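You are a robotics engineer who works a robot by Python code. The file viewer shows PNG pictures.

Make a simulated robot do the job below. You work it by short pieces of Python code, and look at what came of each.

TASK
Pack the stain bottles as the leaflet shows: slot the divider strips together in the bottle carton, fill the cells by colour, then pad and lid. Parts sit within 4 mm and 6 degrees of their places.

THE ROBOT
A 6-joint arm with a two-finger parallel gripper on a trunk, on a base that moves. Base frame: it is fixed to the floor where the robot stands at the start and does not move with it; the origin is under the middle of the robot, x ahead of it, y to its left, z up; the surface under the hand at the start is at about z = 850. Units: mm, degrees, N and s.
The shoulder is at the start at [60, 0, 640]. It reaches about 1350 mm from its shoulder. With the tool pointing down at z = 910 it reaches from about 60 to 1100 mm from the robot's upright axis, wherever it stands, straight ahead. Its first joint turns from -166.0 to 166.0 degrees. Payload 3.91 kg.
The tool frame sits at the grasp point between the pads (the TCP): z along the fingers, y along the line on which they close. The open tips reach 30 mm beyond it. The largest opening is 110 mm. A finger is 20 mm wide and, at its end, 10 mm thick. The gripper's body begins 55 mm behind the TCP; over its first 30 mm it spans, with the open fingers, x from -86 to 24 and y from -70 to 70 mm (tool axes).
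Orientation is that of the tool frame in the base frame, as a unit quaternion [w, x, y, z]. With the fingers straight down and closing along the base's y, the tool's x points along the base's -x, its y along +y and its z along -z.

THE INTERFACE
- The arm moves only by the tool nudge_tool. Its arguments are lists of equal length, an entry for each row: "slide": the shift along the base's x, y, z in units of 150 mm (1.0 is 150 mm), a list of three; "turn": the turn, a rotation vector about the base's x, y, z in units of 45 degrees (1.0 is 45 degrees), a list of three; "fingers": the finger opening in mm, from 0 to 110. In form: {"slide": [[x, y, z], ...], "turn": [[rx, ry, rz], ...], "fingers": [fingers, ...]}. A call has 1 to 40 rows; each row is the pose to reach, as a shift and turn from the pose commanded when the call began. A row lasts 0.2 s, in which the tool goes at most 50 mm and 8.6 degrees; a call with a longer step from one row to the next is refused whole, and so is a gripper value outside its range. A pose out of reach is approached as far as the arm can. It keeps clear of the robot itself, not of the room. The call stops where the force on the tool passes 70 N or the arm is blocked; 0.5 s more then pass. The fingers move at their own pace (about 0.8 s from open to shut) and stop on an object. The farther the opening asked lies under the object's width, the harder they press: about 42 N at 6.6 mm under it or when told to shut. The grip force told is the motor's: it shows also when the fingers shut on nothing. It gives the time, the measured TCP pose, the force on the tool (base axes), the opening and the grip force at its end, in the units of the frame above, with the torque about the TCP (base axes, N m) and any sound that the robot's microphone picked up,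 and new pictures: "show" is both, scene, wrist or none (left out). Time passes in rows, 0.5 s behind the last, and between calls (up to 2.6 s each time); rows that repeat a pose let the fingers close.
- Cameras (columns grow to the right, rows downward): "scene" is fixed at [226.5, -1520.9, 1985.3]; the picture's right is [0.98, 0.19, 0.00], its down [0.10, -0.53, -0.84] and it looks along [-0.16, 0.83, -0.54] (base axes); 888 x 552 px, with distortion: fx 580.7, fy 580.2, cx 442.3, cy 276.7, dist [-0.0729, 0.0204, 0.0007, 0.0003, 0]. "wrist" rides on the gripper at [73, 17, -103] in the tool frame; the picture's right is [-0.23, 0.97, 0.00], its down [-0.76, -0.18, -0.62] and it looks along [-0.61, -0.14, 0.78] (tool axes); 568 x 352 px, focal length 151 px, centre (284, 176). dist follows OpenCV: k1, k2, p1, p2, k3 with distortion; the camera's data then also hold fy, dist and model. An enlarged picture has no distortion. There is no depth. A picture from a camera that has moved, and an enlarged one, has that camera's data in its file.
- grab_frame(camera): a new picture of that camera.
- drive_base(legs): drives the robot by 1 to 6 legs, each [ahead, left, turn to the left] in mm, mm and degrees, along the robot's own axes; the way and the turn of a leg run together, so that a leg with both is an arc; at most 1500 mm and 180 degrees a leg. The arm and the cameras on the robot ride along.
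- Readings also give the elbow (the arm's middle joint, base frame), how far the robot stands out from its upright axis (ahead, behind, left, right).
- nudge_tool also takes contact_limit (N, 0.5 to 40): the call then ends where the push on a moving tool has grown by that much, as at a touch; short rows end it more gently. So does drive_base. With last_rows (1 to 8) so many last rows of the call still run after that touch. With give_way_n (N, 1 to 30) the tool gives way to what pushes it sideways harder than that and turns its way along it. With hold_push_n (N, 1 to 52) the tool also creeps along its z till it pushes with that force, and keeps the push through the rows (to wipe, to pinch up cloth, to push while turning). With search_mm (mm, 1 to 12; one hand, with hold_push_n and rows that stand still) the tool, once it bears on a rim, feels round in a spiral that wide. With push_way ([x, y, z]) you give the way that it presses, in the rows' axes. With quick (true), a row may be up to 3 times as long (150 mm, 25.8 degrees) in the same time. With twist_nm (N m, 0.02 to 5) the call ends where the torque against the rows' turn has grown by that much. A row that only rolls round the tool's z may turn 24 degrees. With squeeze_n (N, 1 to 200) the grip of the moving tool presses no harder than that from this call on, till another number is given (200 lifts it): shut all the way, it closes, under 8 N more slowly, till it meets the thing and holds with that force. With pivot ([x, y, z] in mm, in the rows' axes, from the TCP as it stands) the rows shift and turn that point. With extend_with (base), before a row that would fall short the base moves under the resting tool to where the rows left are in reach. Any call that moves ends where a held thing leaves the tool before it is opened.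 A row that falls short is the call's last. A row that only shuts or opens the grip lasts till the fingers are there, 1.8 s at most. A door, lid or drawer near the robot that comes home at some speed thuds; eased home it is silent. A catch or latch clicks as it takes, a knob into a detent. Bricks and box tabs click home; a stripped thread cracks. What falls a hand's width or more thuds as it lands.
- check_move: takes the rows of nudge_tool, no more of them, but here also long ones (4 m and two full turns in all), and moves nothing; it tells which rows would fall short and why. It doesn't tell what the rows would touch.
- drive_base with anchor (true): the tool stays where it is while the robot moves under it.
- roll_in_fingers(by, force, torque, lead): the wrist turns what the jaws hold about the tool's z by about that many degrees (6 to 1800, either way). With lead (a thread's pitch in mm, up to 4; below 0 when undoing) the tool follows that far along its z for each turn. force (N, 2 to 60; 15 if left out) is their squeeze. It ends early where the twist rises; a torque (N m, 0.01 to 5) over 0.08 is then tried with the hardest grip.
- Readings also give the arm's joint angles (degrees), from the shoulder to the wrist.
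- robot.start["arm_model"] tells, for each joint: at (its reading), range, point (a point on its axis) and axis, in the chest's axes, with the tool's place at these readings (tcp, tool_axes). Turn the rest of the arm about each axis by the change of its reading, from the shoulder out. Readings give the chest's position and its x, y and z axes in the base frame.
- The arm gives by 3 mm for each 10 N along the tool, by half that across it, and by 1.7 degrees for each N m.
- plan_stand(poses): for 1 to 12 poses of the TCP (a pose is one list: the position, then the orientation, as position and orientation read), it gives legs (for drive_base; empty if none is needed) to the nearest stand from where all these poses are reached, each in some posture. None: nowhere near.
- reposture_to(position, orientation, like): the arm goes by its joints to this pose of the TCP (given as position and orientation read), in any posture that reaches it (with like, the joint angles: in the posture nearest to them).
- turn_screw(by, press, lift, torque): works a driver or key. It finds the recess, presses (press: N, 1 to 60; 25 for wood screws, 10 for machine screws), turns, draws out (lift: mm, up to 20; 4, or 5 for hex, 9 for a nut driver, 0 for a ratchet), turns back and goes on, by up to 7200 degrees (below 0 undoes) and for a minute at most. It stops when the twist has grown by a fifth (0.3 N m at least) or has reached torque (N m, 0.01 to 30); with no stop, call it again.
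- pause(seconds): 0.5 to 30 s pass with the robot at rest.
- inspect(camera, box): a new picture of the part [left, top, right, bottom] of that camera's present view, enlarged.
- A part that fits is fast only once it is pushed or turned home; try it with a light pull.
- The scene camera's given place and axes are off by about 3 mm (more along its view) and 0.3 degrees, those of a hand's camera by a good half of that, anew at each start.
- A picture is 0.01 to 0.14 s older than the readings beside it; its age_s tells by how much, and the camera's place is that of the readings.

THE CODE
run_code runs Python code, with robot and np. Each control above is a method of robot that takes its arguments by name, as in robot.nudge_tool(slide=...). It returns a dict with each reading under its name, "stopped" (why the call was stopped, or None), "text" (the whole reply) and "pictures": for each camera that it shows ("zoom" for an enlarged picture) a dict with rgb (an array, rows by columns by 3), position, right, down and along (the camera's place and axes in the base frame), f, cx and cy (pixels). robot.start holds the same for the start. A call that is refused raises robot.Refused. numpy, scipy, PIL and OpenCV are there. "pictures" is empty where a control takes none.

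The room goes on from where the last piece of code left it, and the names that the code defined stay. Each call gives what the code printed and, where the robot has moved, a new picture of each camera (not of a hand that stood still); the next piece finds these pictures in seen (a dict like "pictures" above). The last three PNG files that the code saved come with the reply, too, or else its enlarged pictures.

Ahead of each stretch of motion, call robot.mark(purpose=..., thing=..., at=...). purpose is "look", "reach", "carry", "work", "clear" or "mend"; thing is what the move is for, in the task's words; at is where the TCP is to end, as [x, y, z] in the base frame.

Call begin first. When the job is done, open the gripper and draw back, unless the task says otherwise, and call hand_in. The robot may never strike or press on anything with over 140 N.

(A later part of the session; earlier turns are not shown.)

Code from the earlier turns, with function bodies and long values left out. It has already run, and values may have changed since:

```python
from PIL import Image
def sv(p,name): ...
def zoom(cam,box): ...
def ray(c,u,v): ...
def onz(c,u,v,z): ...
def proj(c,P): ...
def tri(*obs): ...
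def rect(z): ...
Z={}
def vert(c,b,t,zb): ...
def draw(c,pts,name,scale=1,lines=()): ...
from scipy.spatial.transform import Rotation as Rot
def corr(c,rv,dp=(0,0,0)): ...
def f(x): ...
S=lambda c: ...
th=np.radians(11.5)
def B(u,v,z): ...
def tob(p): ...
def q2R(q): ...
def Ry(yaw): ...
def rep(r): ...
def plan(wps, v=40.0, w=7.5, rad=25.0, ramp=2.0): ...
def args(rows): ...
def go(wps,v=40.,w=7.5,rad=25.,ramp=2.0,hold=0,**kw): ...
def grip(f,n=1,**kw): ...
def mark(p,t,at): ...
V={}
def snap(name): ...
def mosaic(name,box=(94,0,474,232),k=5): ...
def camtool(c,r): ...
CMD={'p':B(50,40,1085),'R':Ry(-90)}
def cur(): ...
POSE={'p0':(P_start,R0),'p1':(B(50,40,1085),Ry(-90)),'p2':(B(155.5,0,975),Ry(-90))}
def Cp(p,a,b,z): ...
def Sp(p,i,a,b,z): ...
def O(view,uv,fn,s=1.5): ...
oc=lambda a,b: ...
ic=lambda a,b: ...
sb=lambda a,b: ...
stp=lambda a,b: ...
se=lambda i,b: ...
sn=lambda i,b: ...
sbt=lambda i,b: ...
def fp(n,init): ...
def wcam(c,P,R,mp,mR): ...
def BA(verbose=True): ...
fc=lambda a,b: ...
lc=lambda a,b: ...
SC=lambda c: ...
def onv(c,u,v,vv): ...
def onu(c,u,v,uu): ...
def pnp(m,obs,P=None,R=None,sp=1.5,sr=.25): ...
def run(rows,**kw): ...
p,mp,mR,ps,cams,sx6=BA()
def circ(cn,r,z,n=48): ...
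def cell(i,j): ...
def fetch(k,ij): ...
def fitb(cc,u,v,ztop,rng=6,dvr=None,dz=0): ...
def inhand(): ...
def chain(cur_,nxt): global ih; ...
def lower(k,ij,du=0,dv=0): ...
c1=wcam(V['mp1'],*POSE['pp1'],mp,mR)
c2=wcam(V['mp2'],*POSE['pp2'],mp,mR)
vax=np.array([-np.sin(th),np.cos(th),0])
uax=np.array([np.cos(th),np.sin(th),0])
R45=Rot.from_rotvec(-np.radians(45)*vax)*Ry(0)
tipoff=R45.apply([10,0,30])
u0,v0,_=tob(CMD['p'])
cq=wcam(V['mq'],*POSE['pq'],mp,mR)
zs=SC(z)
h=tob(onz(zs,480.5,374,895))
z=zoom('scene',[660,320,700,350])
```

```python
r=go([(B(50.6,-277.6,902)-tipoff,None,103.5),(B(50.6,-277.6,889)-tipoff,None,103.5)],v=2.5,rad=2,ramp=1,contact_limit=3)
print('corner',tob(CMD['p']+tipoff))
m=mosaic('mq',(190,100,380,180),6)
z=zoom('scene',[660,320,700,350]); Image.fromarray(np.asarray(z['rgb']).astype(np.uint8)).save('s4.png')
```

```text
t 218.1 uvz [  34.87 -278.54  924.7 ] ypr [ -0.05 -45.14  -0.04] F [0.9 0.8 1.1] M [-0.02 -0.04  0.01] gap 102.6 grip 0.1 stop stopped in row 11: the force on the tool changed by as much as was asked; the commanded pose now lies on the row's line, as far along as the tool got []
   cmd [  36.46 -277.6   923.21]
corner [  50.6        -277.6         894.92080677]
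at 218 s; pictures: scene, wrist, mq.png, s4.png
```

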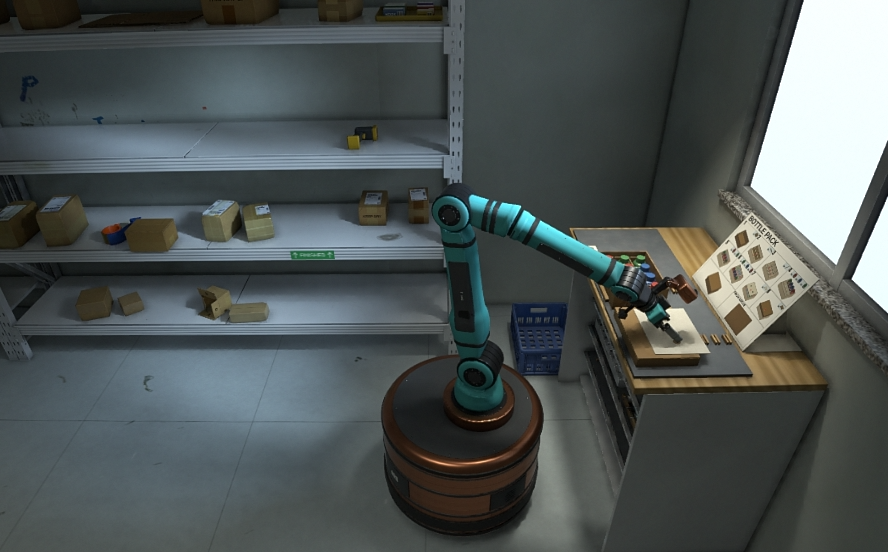

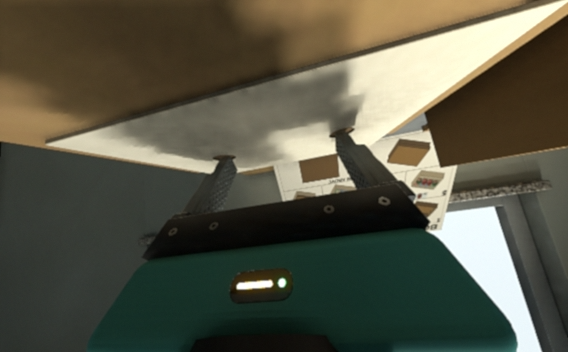

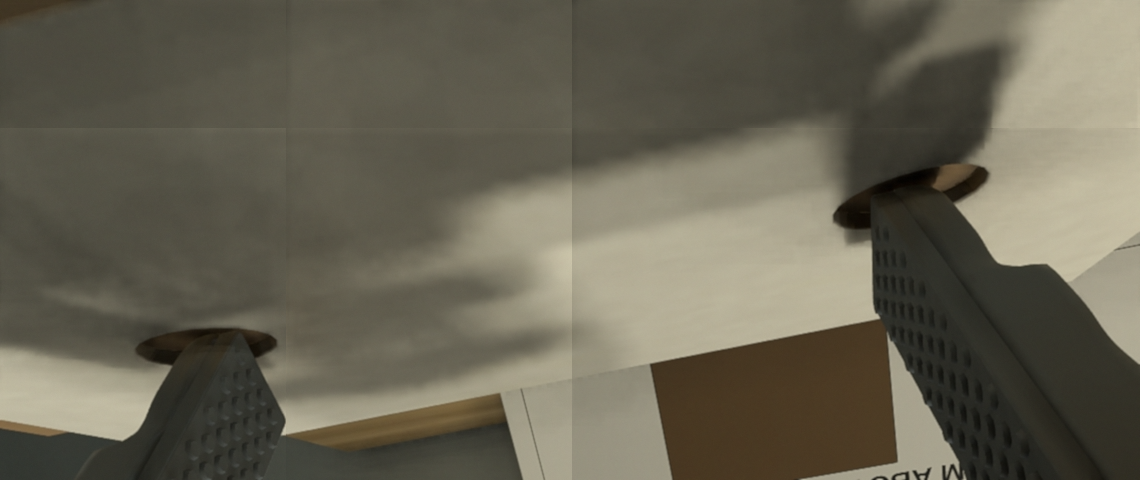

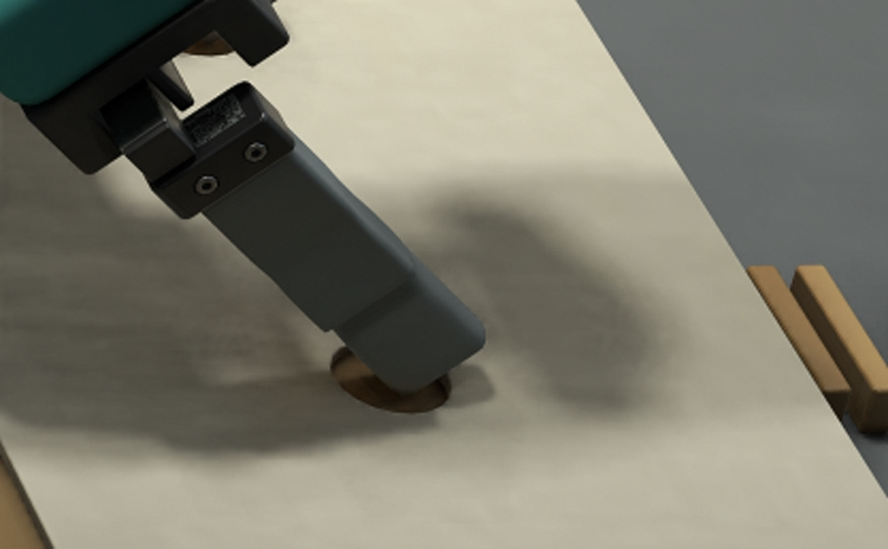

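```python
zs=SC(z); cq=wcam(V['mq'],CMD['p'],CMD['R'],mp,mR)
hs=onz(zs,391,376,895); print('hole scene',tob(hs).round(2))
def shift(c,P,uv):
    o,d=ray(c,*uv); c=dict(c); q=o+d*((P-o)@d); c['position']=np.array(c['position'])+(P-q); return c
cq2=shift(cq,hs,(206,346.5)); print('shift',cq2['position']-cq['position'])
q,e=tri((zs,409,393),(cq2,192,339)); print('tip outer',(tob(q)-tob(hs)).round(2),e)
for dv in (-4,-5,-6): print(dv,(tob(onv(zs,409,393,tob(hs)[1]+dv))-tob(hs)).round(2))
print('pad thickness',tob(onv(SC(Z['lid']),345,377,-387))[2]-tob(onv(SC(Z['lid']),345,381,-387))[2])
zw=zoom('wrist',[40,125,100,160]); sv(zw,'w4.png')
zw=zoom('wrist',[200,140,250,172]); Image.fromarray(np.asarray(zw['rgb']).astype(np.uint8)).resize((1136,704),Image.BICUBIC).point(lambda x:min(255,x*2)).save('w5.png')
zw=zoom('wrist',[318,115,368,147]); Image.fromarray(np.asarray(zw['rgb']).astype(np.uint8)).resize((1136,704),Image.BICUBIC).point(lambda x:min(255,x*2)).save('w6.png')
```

```text
hole scene [  49.46 -333.23  895.  ]
shift [-0.42405756  0.91990847 -2.27519353]
tip outer [ 2.5  -3.36 -2.11] [0.5, 0.5]
-4 [ 2.31 -4.   -0.98]
-5 [ 1.78 -5.   -0.15]
-6 [ 1.24 -6.    0.67]
pad thickness 2.352808305805638
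at 218 s; pictures: w4.png, w5.png, w6.png
```

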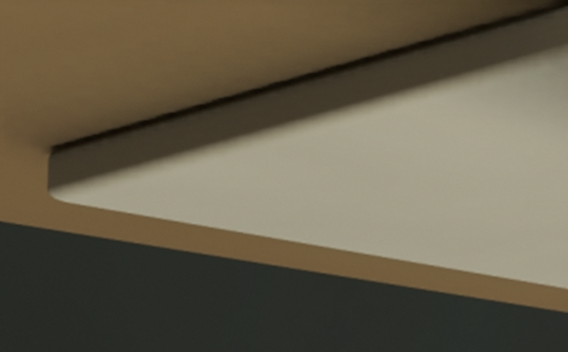

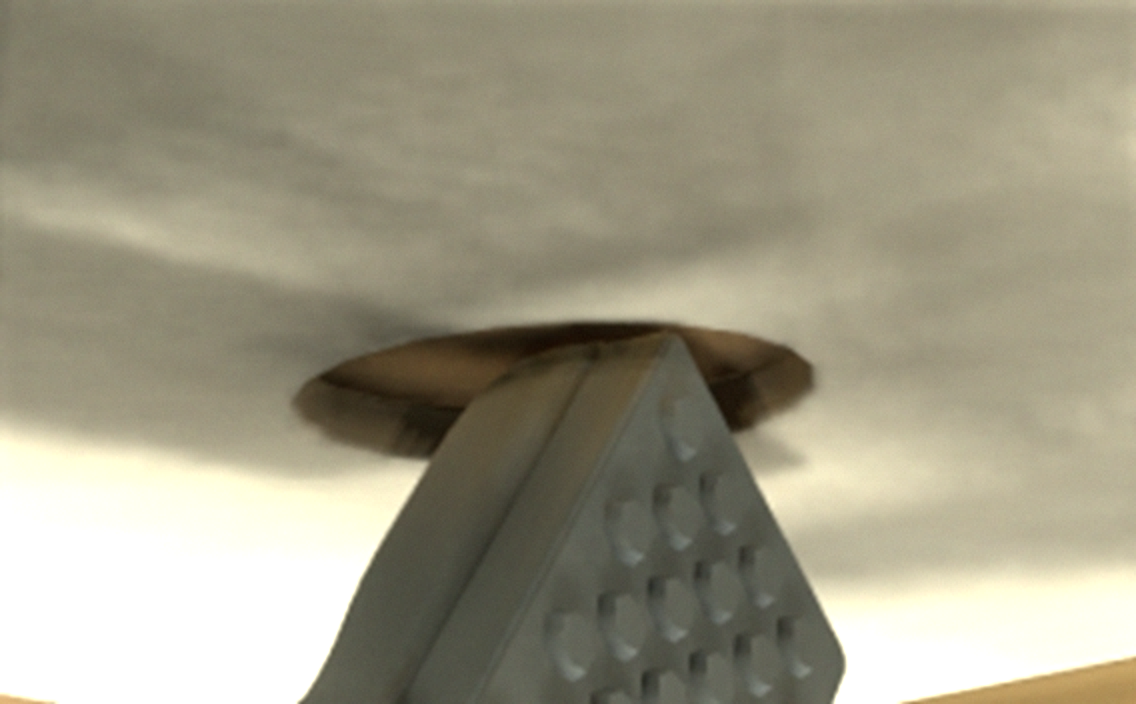

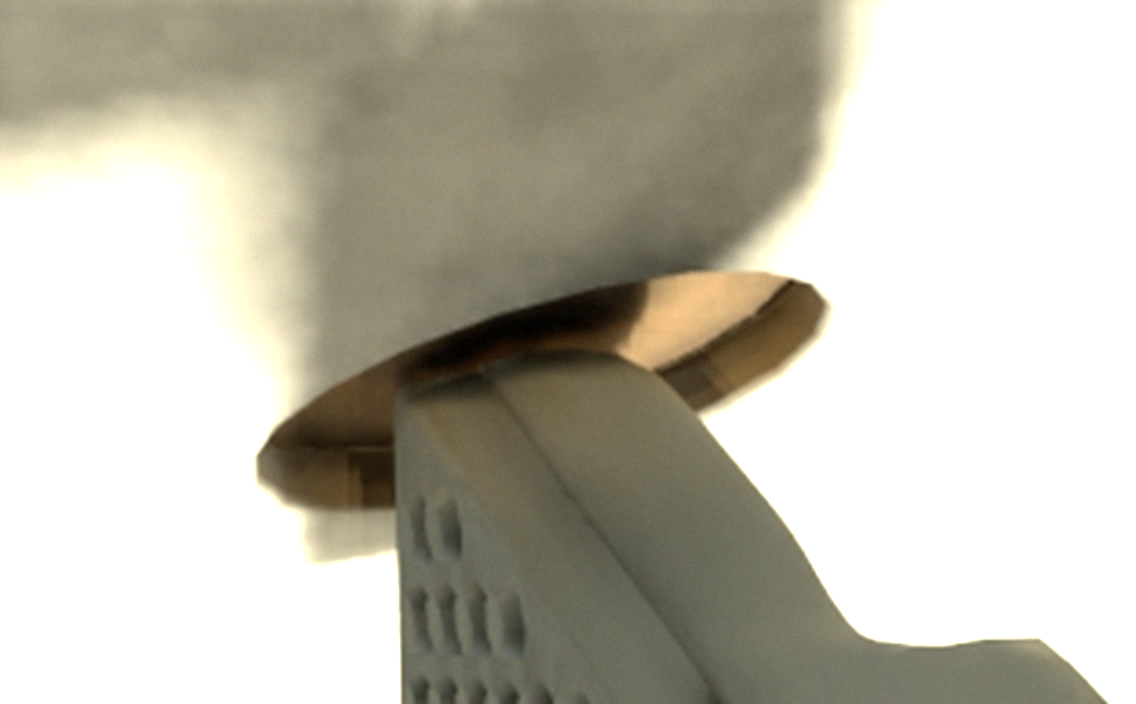

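```python
mark('reach','pad',CMD['p'])
dv_=-1.3*uax+[0,0,-0.4]
r=run(np.array([[*dv_,0,0,0,103.5],[*dv_,0,0,0,0]]+[[*dv_,0,0,0,0]]*3),squeeze_n=15)
zw=zoom('wrist',[190,105,380,180]); Image.fromarray(np.asarray(zw['rgb']).astype(np.uint8)).resize((1136,704),Image.BICUBIC).save('w5.png')
if 85<r['finger_gap']<98:
    mark('carry','pad',B(2,-0.7,937)-tipoff)
    r=go([(CMD['p']+[0,0,25],None,0)],v=8,ramp=2)
m=mosaic('mq',(30,0,568,190),3)
z=zoom('scene',[600,280,740,370]); sv(z,'s4.png')
```

```text
t 221.0 uvz [  33.28 -278.32  924.  ] ypr [  0.18 -45.04   0.  ] F [-0.6 -0.2  0.9] M [-0.03 -0.04 -0.03] gap 91.1 grip 11.7 stop None []
   cmd [  35.16 -277.6   922.81]
t 222.5 uvz [  32.1 -279.1  948.4] ypr [  0.12 -45.05   0.15] F [-1.   0.7  0.2] M [-0.02 -0.01  0.  ] gap 91.1 grip 12.0 stop None []
   cmd [  35.16 -277.6   947.81]
at 222 s; pictures: scene, wrist, w5.png, mq.png, s4.png
```

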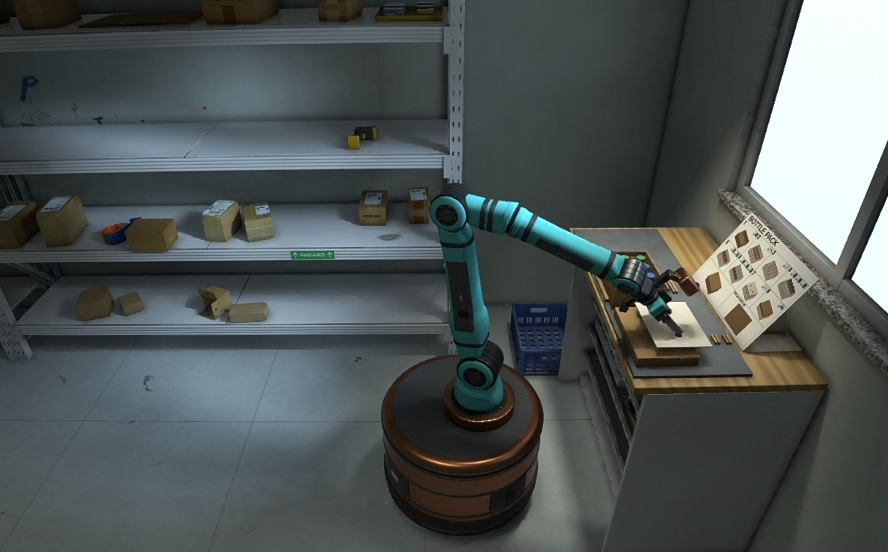

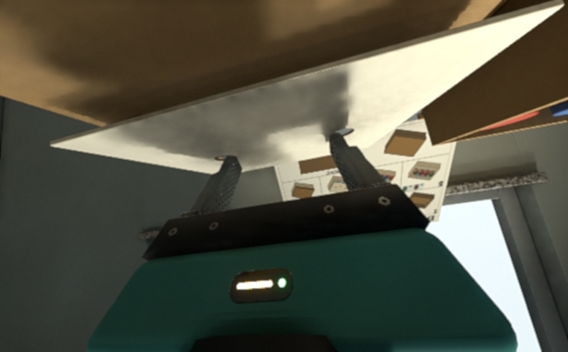

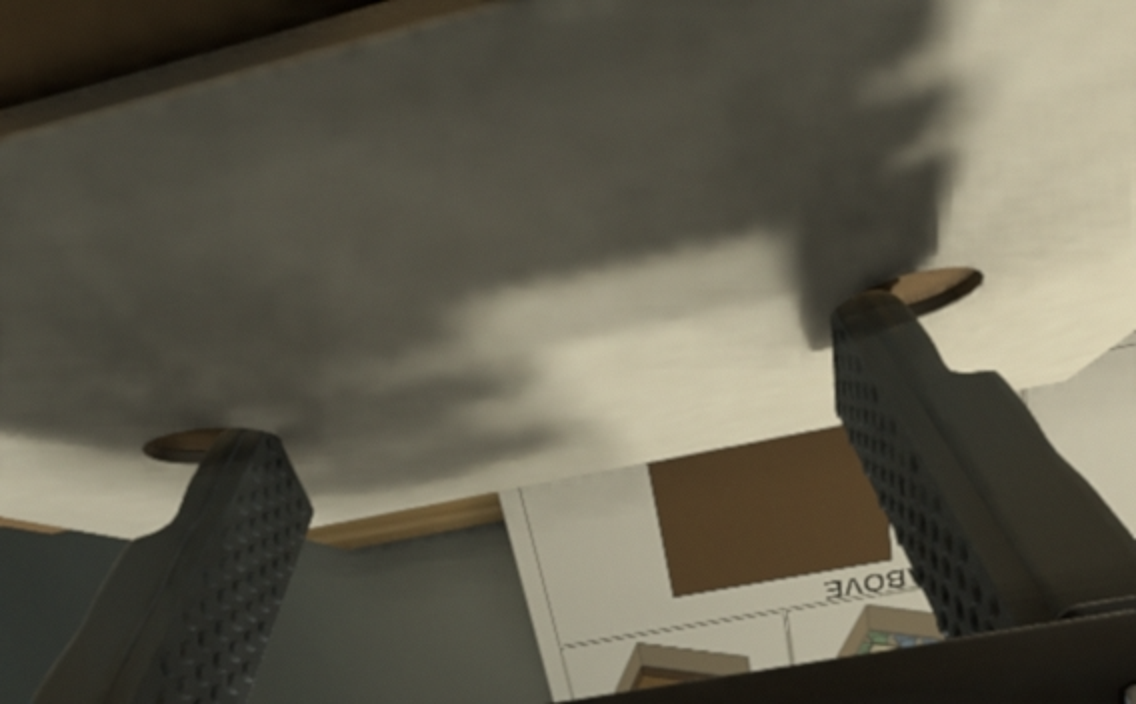

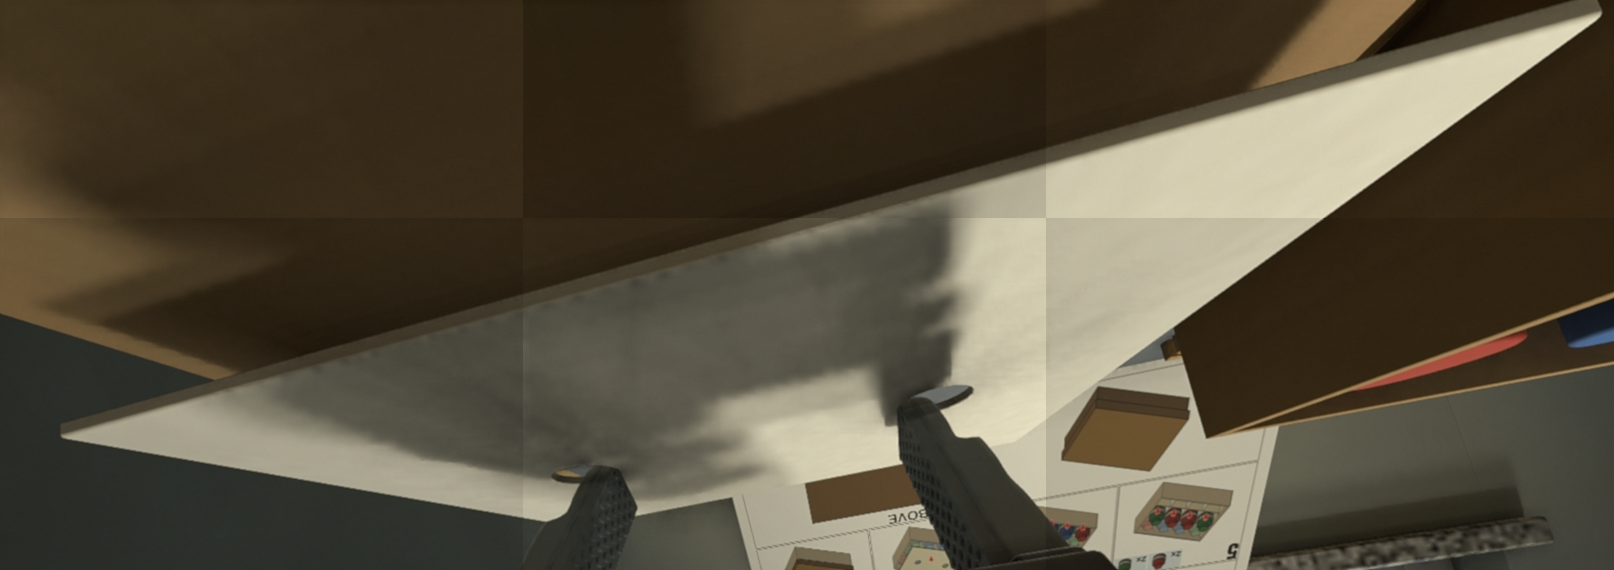

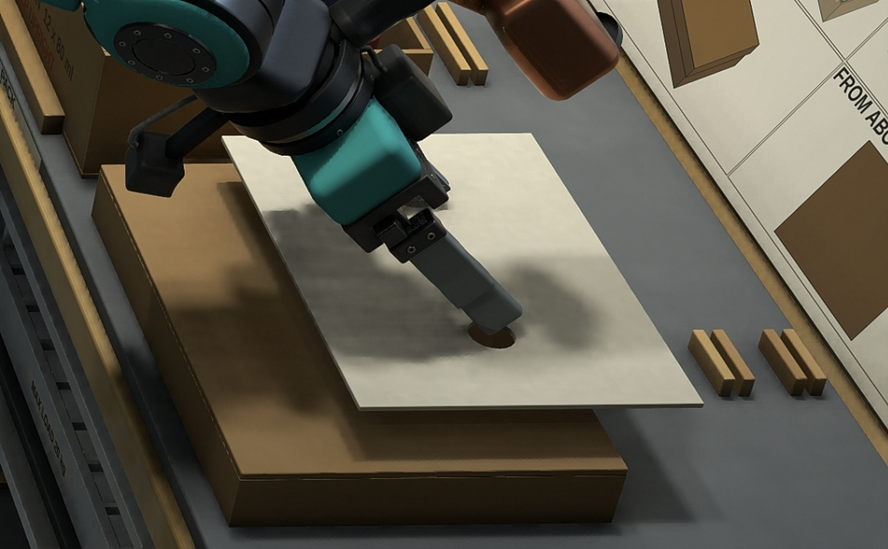

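```python
u0,v0,z0_=tob(CMD['p']+tipoff)
r=go([(B(u0,v0,972)-tipoff,None,0),(B(1.3,-0.8,972)-tipoff,None,0),(B(1.3,-0.8,950)-tipoff,None,0)],v=28,rad=20,ramp=3)
m=mosaic('mq',(0,0,568,200),3)
z=zoom('scene',[588,240,688,305]); zs=SC(z)
Image.fromarray(np.asarray(z['rgb']).astype(np.uint8)).resize((1776,1098),Image.BICUBIC).save('s4.png')
```

```text
t 226.1 uvz [-13.16  -0.49 980.9 ] ypr [  0.18 -45.04   0.  ] F [-0.1  0.6  0. ] M [-0.02  0.02  0.01] gap 91.1 grip 11.7 stop None []
   cmd [-12.84  -0.8  978.28]
at 226 s; pictures: scene, wrist, mq.png, s4.png
```

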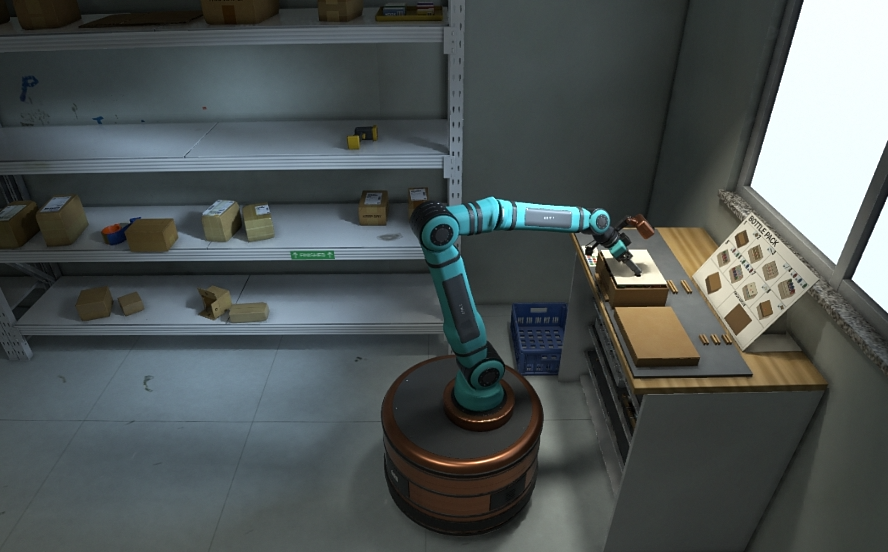

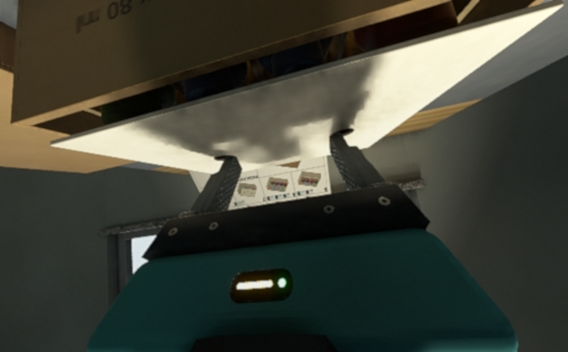

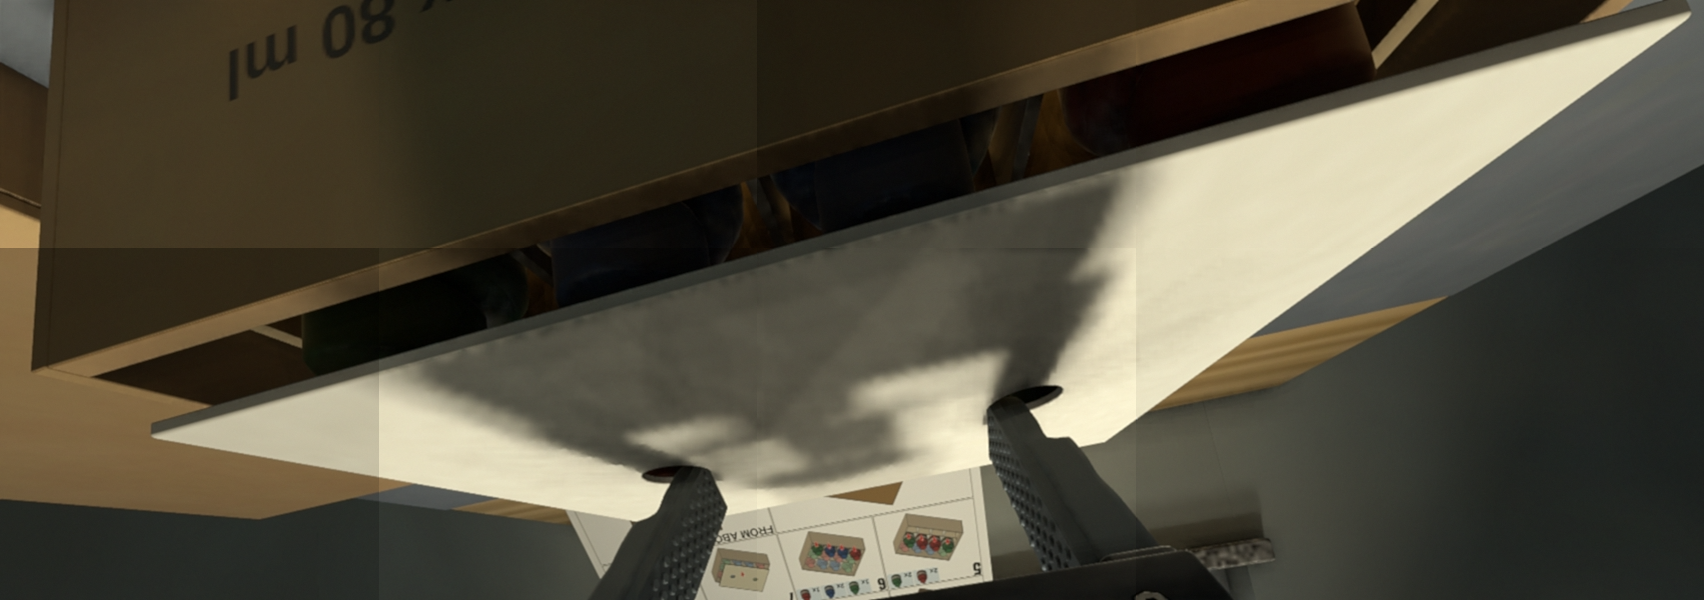

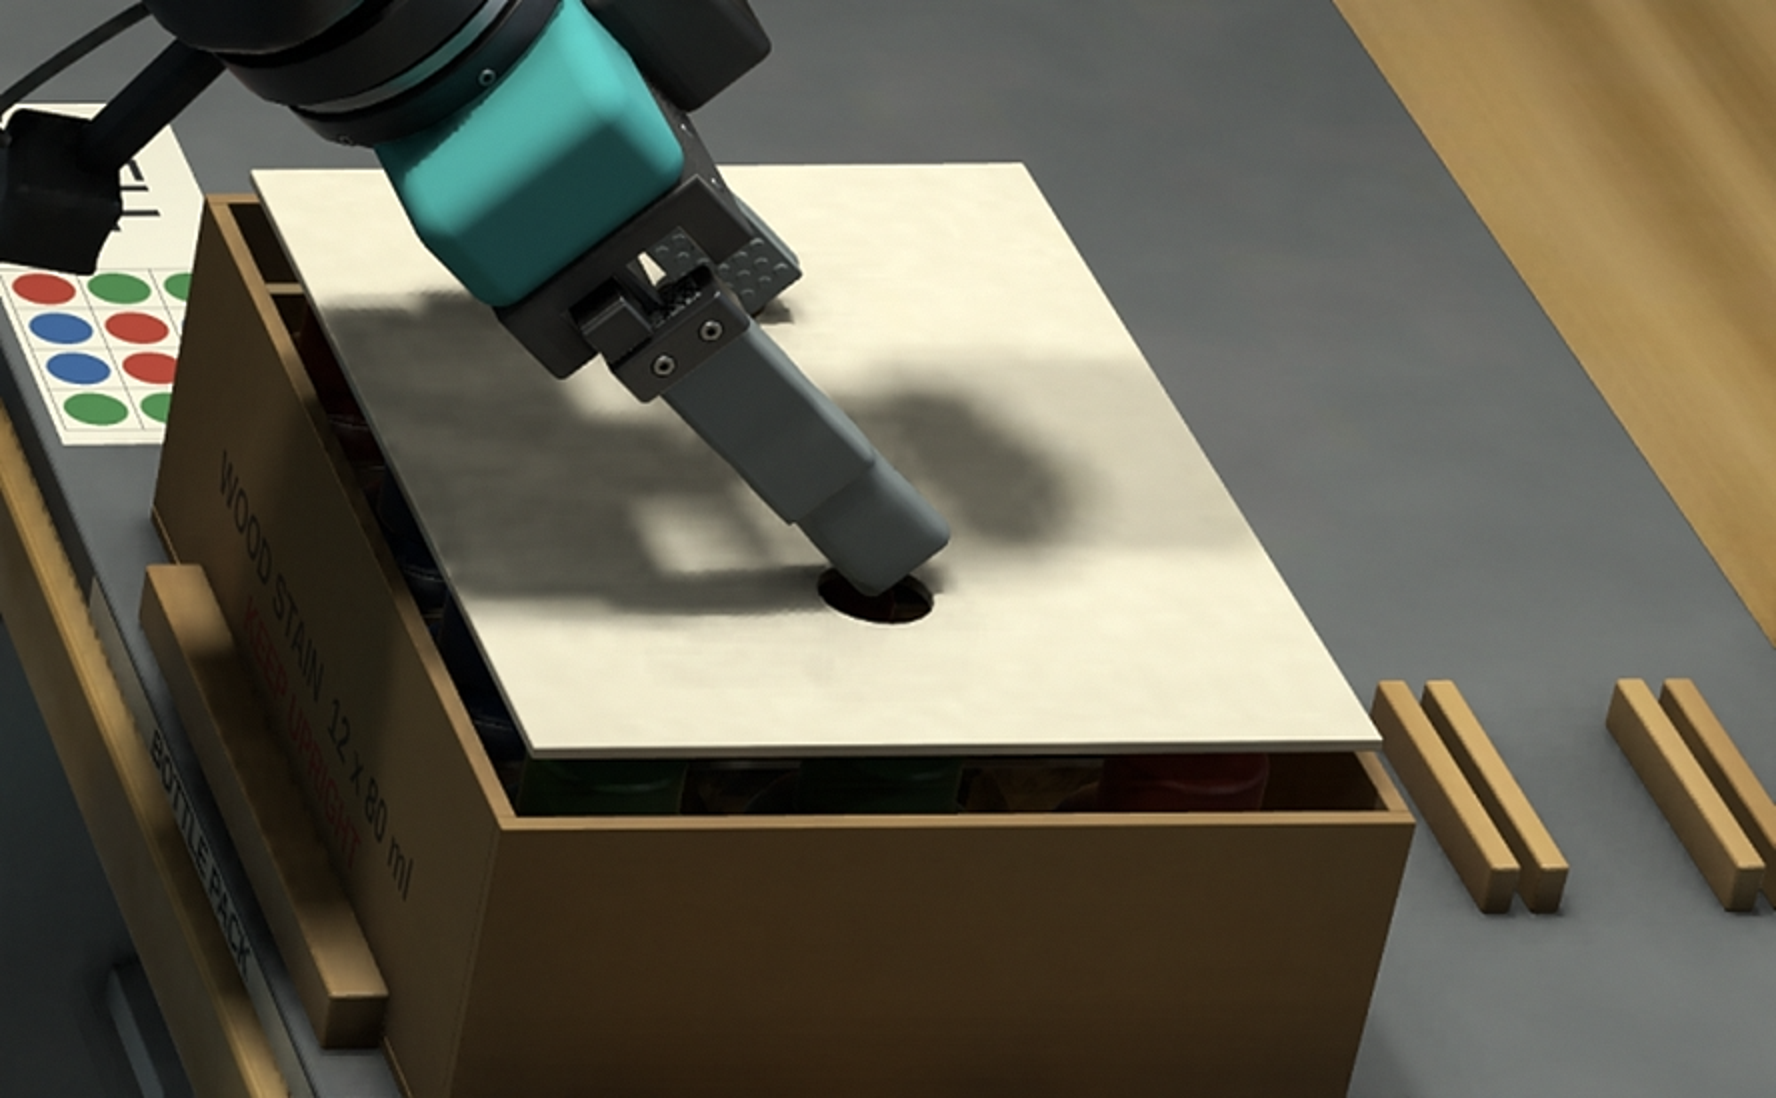

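```python
h=lambda uv:(uv[0]/2-.25,uv[1]/2-.25)
rimz=940.6
Cr=[onz(zs,*h(uv),rimz) for uv in [(207,196),(501,829),(1415,824)]]; print(np.round([tob(x) for x in Cr],2))
cq=wcam(V['mq'],CMD['p'],CMD['R'],mp,mR); cq2=shift(cq,Cr[1],(31,369)); print('shift',cq2['position']-cq['position'])
for a,b in [((533,748),(151,435)),((251,171),(1690,15)),((1024,163),(1107,442))]:
    q,e=tri((zs,*h(a)),(cq2,*b)); print(tob(q).round(2),e)
for zz in (950,952): print(zz,np.round([tob(onz(zs,*h(uv),zz)) for uv in [(251,171),(533,748),(1382,740),(1024,163)]],2))
```

```text
[[ -86.7   118.7   940.6 ]
 [ -86.63 -120.7   940.6 ]
 [  88.57 -120.72  940.6 ]]
shift [-1.07624578 -0.2939452  -0.79456006]
[ -79.5  -109.96  952.05] [0.1, 0.1]
[-82.58 104.78 954.24] [0.5, 0.5]
[ 82.16 110.35 951.92] [0.5, 0.5]
950 [[ -80.11  113.01  950.  ]
 [ -78.41 -106.95  950.  ]
 [  85.29 -105.79  950.  ]
 [  83.84  114.69  950.  ]]
952 [[ -81.22  109.58  952.  ]
 [ -79.53 -109.94  952.  ]
 [  83.85 -108.79  952.  ]
 [  82.41  111.26  952.  ]]
at 226 s; pictures: none, as the robot has not moved
```

```python
Rn=Rot.from_euler('z',-0.4,degrees=True)*R45
r=go([(B(0.8,-1.7,947)-tipoff,Rn,0),(B(0.8,-1.7,936.5)-tipoff,Rn,0)],v=2.5,rad=2,ramp=1,contact_limit=2.5)
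print(tob(CMD['p']+tipoff))
m=mosaic('mq',(0,0,568,200),3)
z=zoom('scene',[588,240,688,305]); zs=SC(z)
Image.fromarray(np.asarray(z['rgb']).astype(np.uint8)).resize((1776,1098),Image.BICUBIC).save('s4.png')
```

```text
t 228.3 uvz [-13.77  -0.97 967.2 ] ypr [ -0.29 -45.14  -0.06] F [0.4 0.6 1. ] M [-0.01 -0.05  0.01] gap 91.1 grip 12.0 stop stopped in row 7: the force on the tool changed by as much as was asked; the commanded pose now lies on the row's line, as far along as the tool got []
   cmd [-13.34  -1.7  965.7 ]
[  0.8         -1.7        937.41543584]
at 228 s; pictures: scene, wrist, mq.png, s4.png
```

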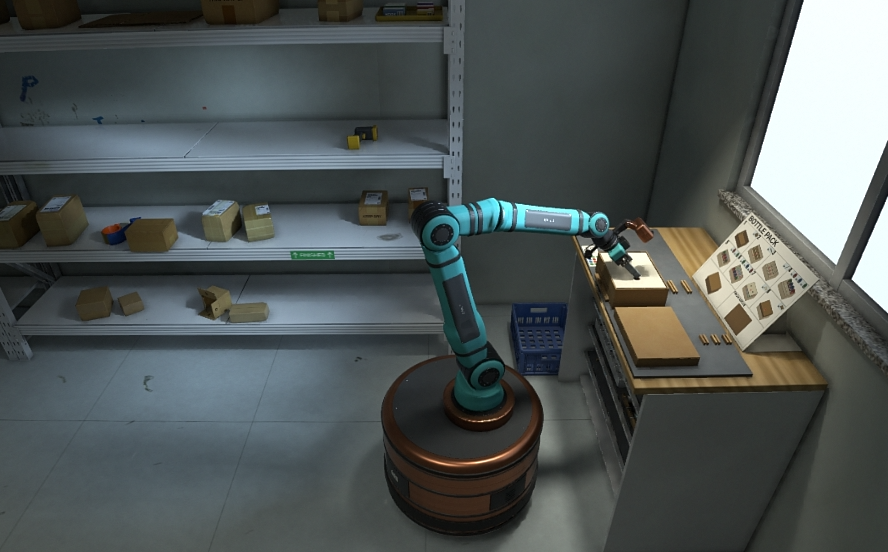

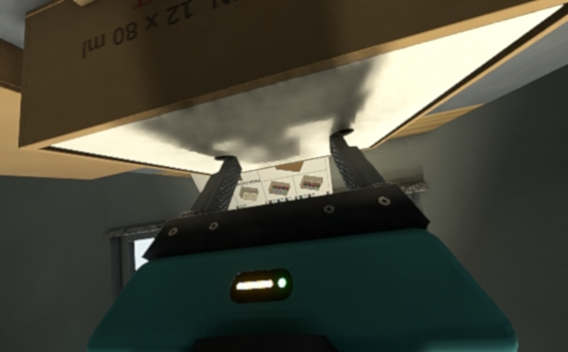

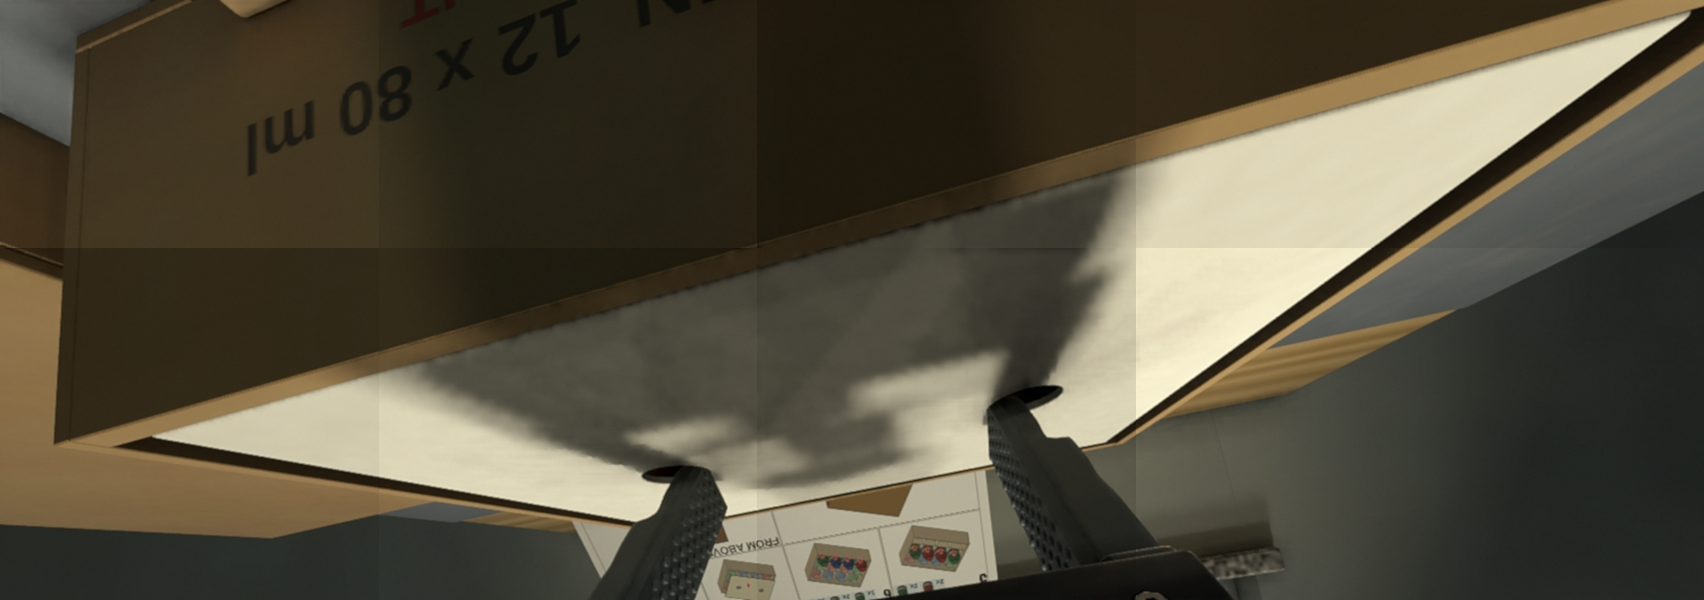

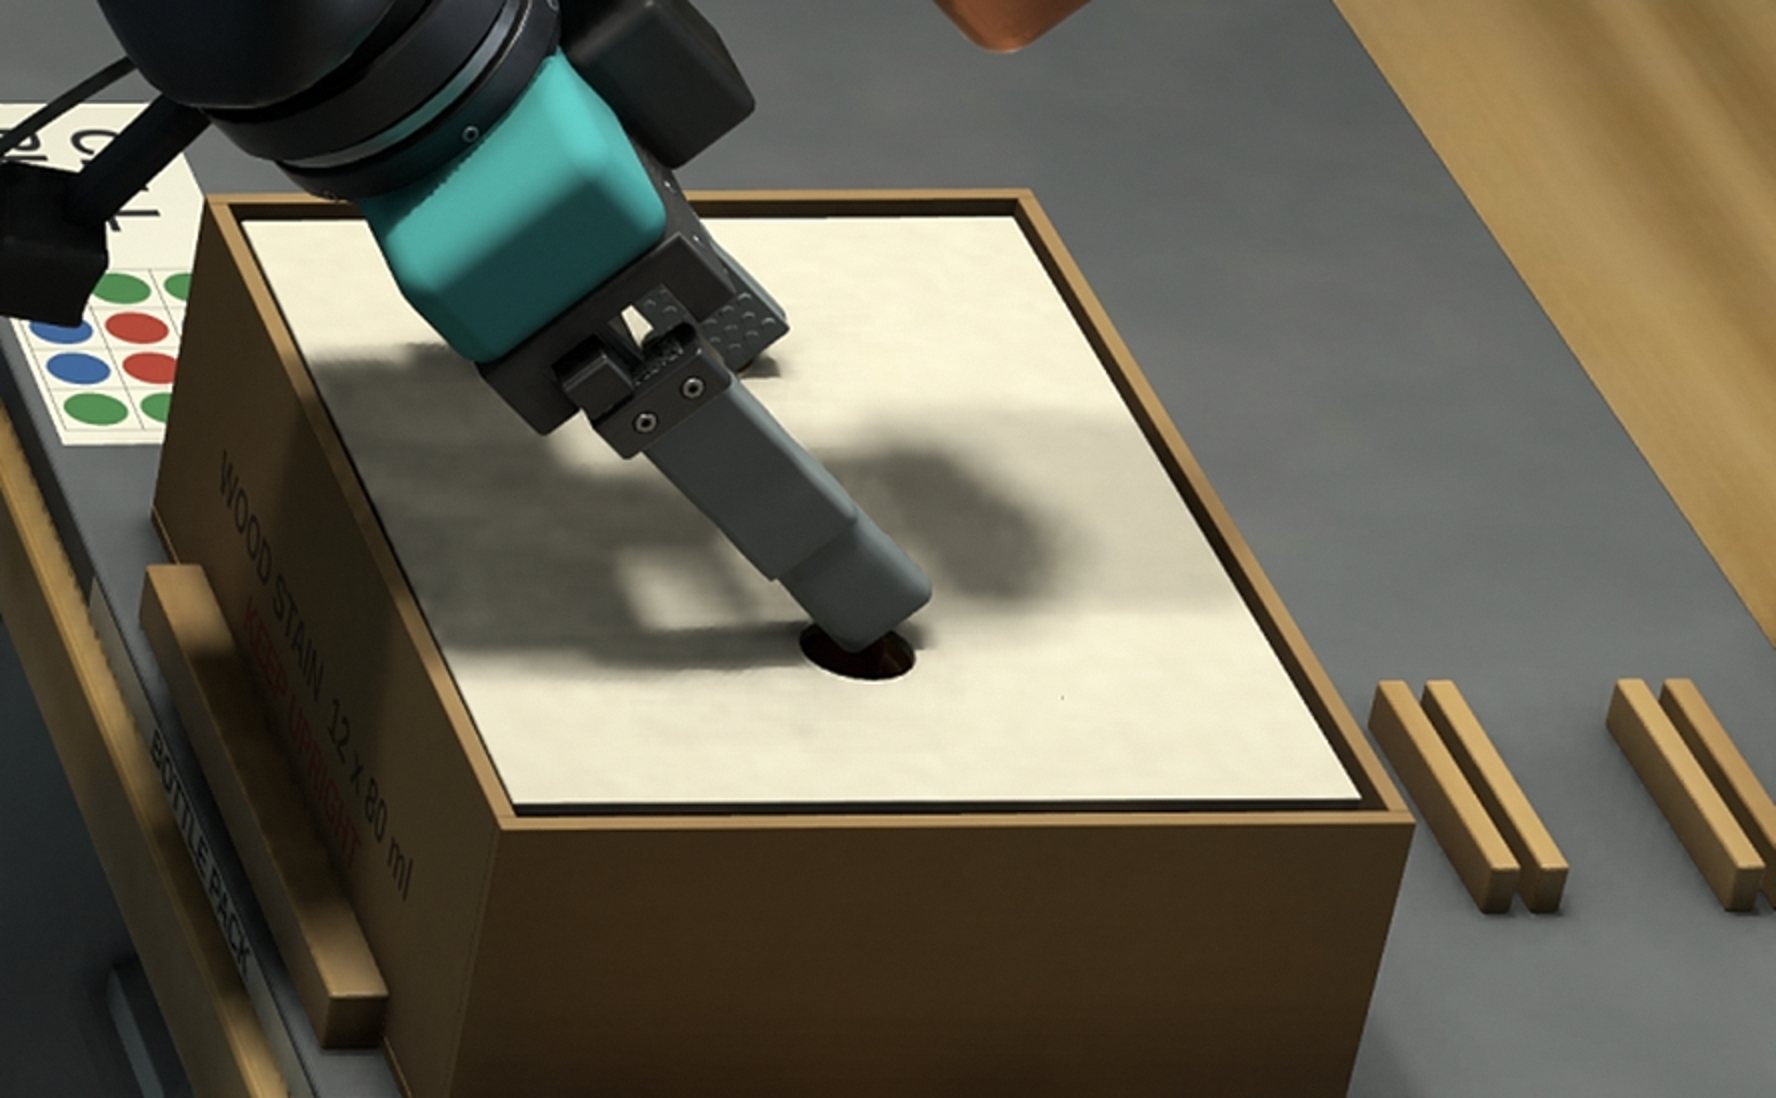

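```python
mark('clear','pad',CMD['p']+[0,0,40])
r=grip(101,squeeze_n=200)
P=CMD['p'].copy()
mark('reach','lid',B(113,-278.3,902))
r=go([(P+[0,0,22],CMD['R'],101),(P+[0,0,55],CMD['R'],104),(B(113,-278.3,985),Ry(0),110),(B(113,-278.3,935),Ry(0),110)],rad=22,v=38,w=7)
m=mosaic('ml',(60,0,480,200),3); POSE['pl']=(CMD['p'].copy(),CMD['R'])
z=zoom('scene',[588,240,748,385]); zs=SC(z); sv(z,'s4.png')
```

```text
t 228.9 uvz [-13.87  -0.95 967.  ] ypr [ -0.4  -44.98  -0.13] F [ 0.4  0.6 -0.1] M [0.04 0.02 0.02] gap 101.6 grip 0.1 stop None []
   cmd [-13.34  -1.7  965.7 ]
t 232.1 uvz [ 110.35 -279.21  938.1 ] ypr [ 0.09 -0.11 -0.01] F [ 0.2 -0.   0.6] M [ 0.    0.01 -0.01] gap 109.5 grip 0.1 stop None []
   cmd [ 113.  -278.3  935. ]
at 232 s; pictures: scene, wrist, ml.png, s4.png
```

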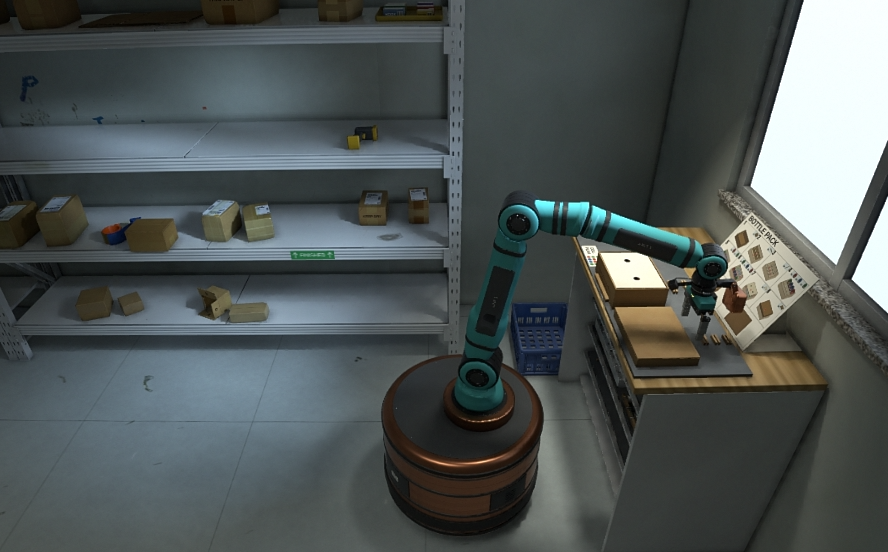

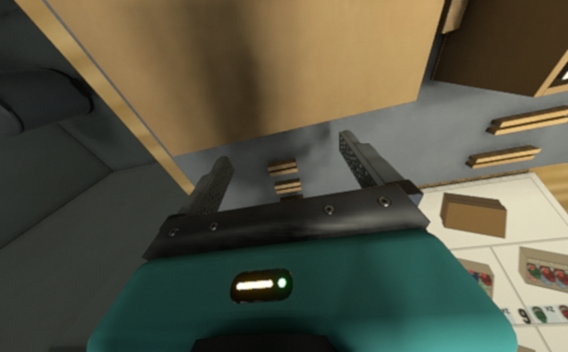

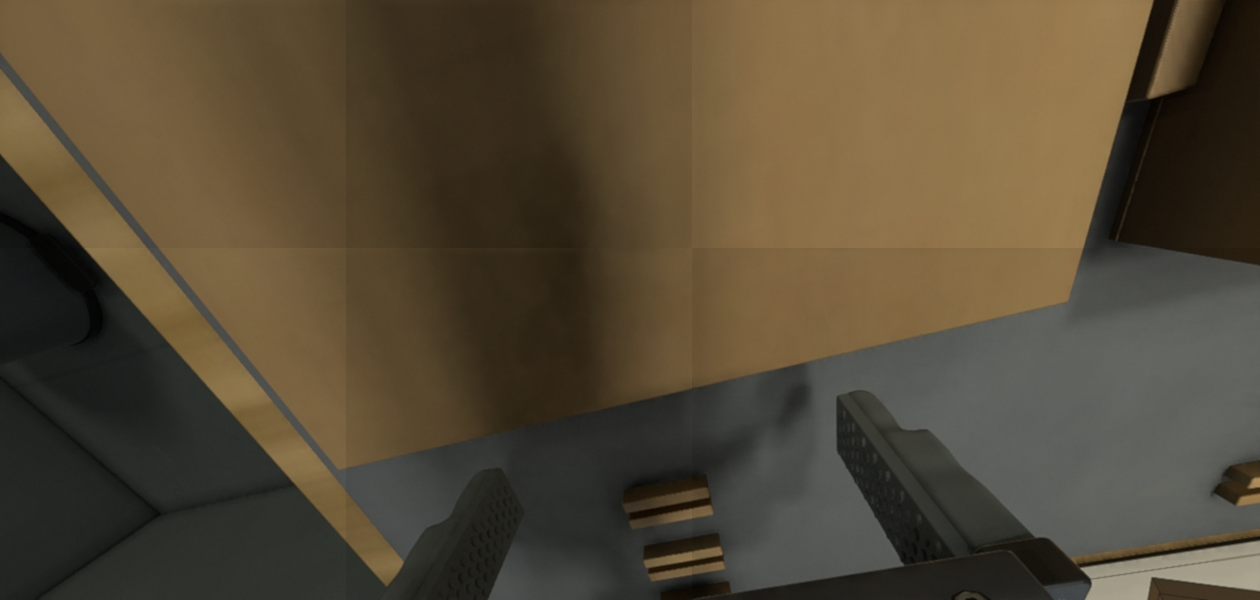

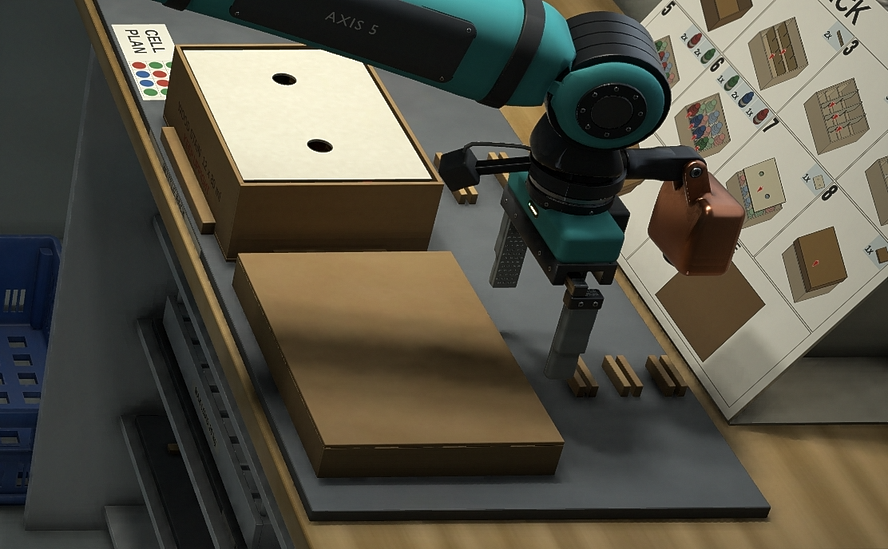

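```python
cl=wcam(V['ml'],*POSE['pl'],mp,mR)
a,b=tob(onz(cl,339,470,891.3)),tob(onz(cl,1068,301,891.3)); print(a,b)
assert max(a[0],b[0])<100
r=go([(B(113,-278.3,902),None,110)],v=20,ramp=1.5)
mark('work','lid',B(69.5,-278.3,902))
r=go([(B(69.5,-278.3,902),None,110)],v=5,ramp=1.5,contact_limit=8)
m=mosaic('ml',(60,0,480,200),3); POSE['pl']=(CMD['p'].copy(),CMD['R'])
z=zoom('scene',[588,240,748,385]); zs=SC(z); sv(z,'s4.png')
```

```text
[  97.82891606 -398.67190138  891.3       ] [  95.98265419 -153.62096816  891.3       ]
t 233.4 uvz [ 110.3  -276.44  905.2 ] ypr [ 0.09 -0.11 -0.01] F [-0.1 -0.6  0.8] M [0.   0.01 0.  ] gap 109.5 grip 0.1 stop None []
   cmd [ 113.  -278.3  902. ]
t 236.2 uvz [  73.01 -279.16  903.3 ] ypr [ 0.09 -0.01  0.11] F [ 0.9  0.6 -0.6] M [-0.02 -0.04 -0.01] gap 109.5 grip 0.1 stop stopped in row 11: the force on the tool changed by as much as was asked; the commanded pose now lies on the row's line, as far along as the tool got []
   cmd [  74.82 -278.3   902.  ]
at 236 s; pictures: scene, wrist, ml.png, s4.png
```

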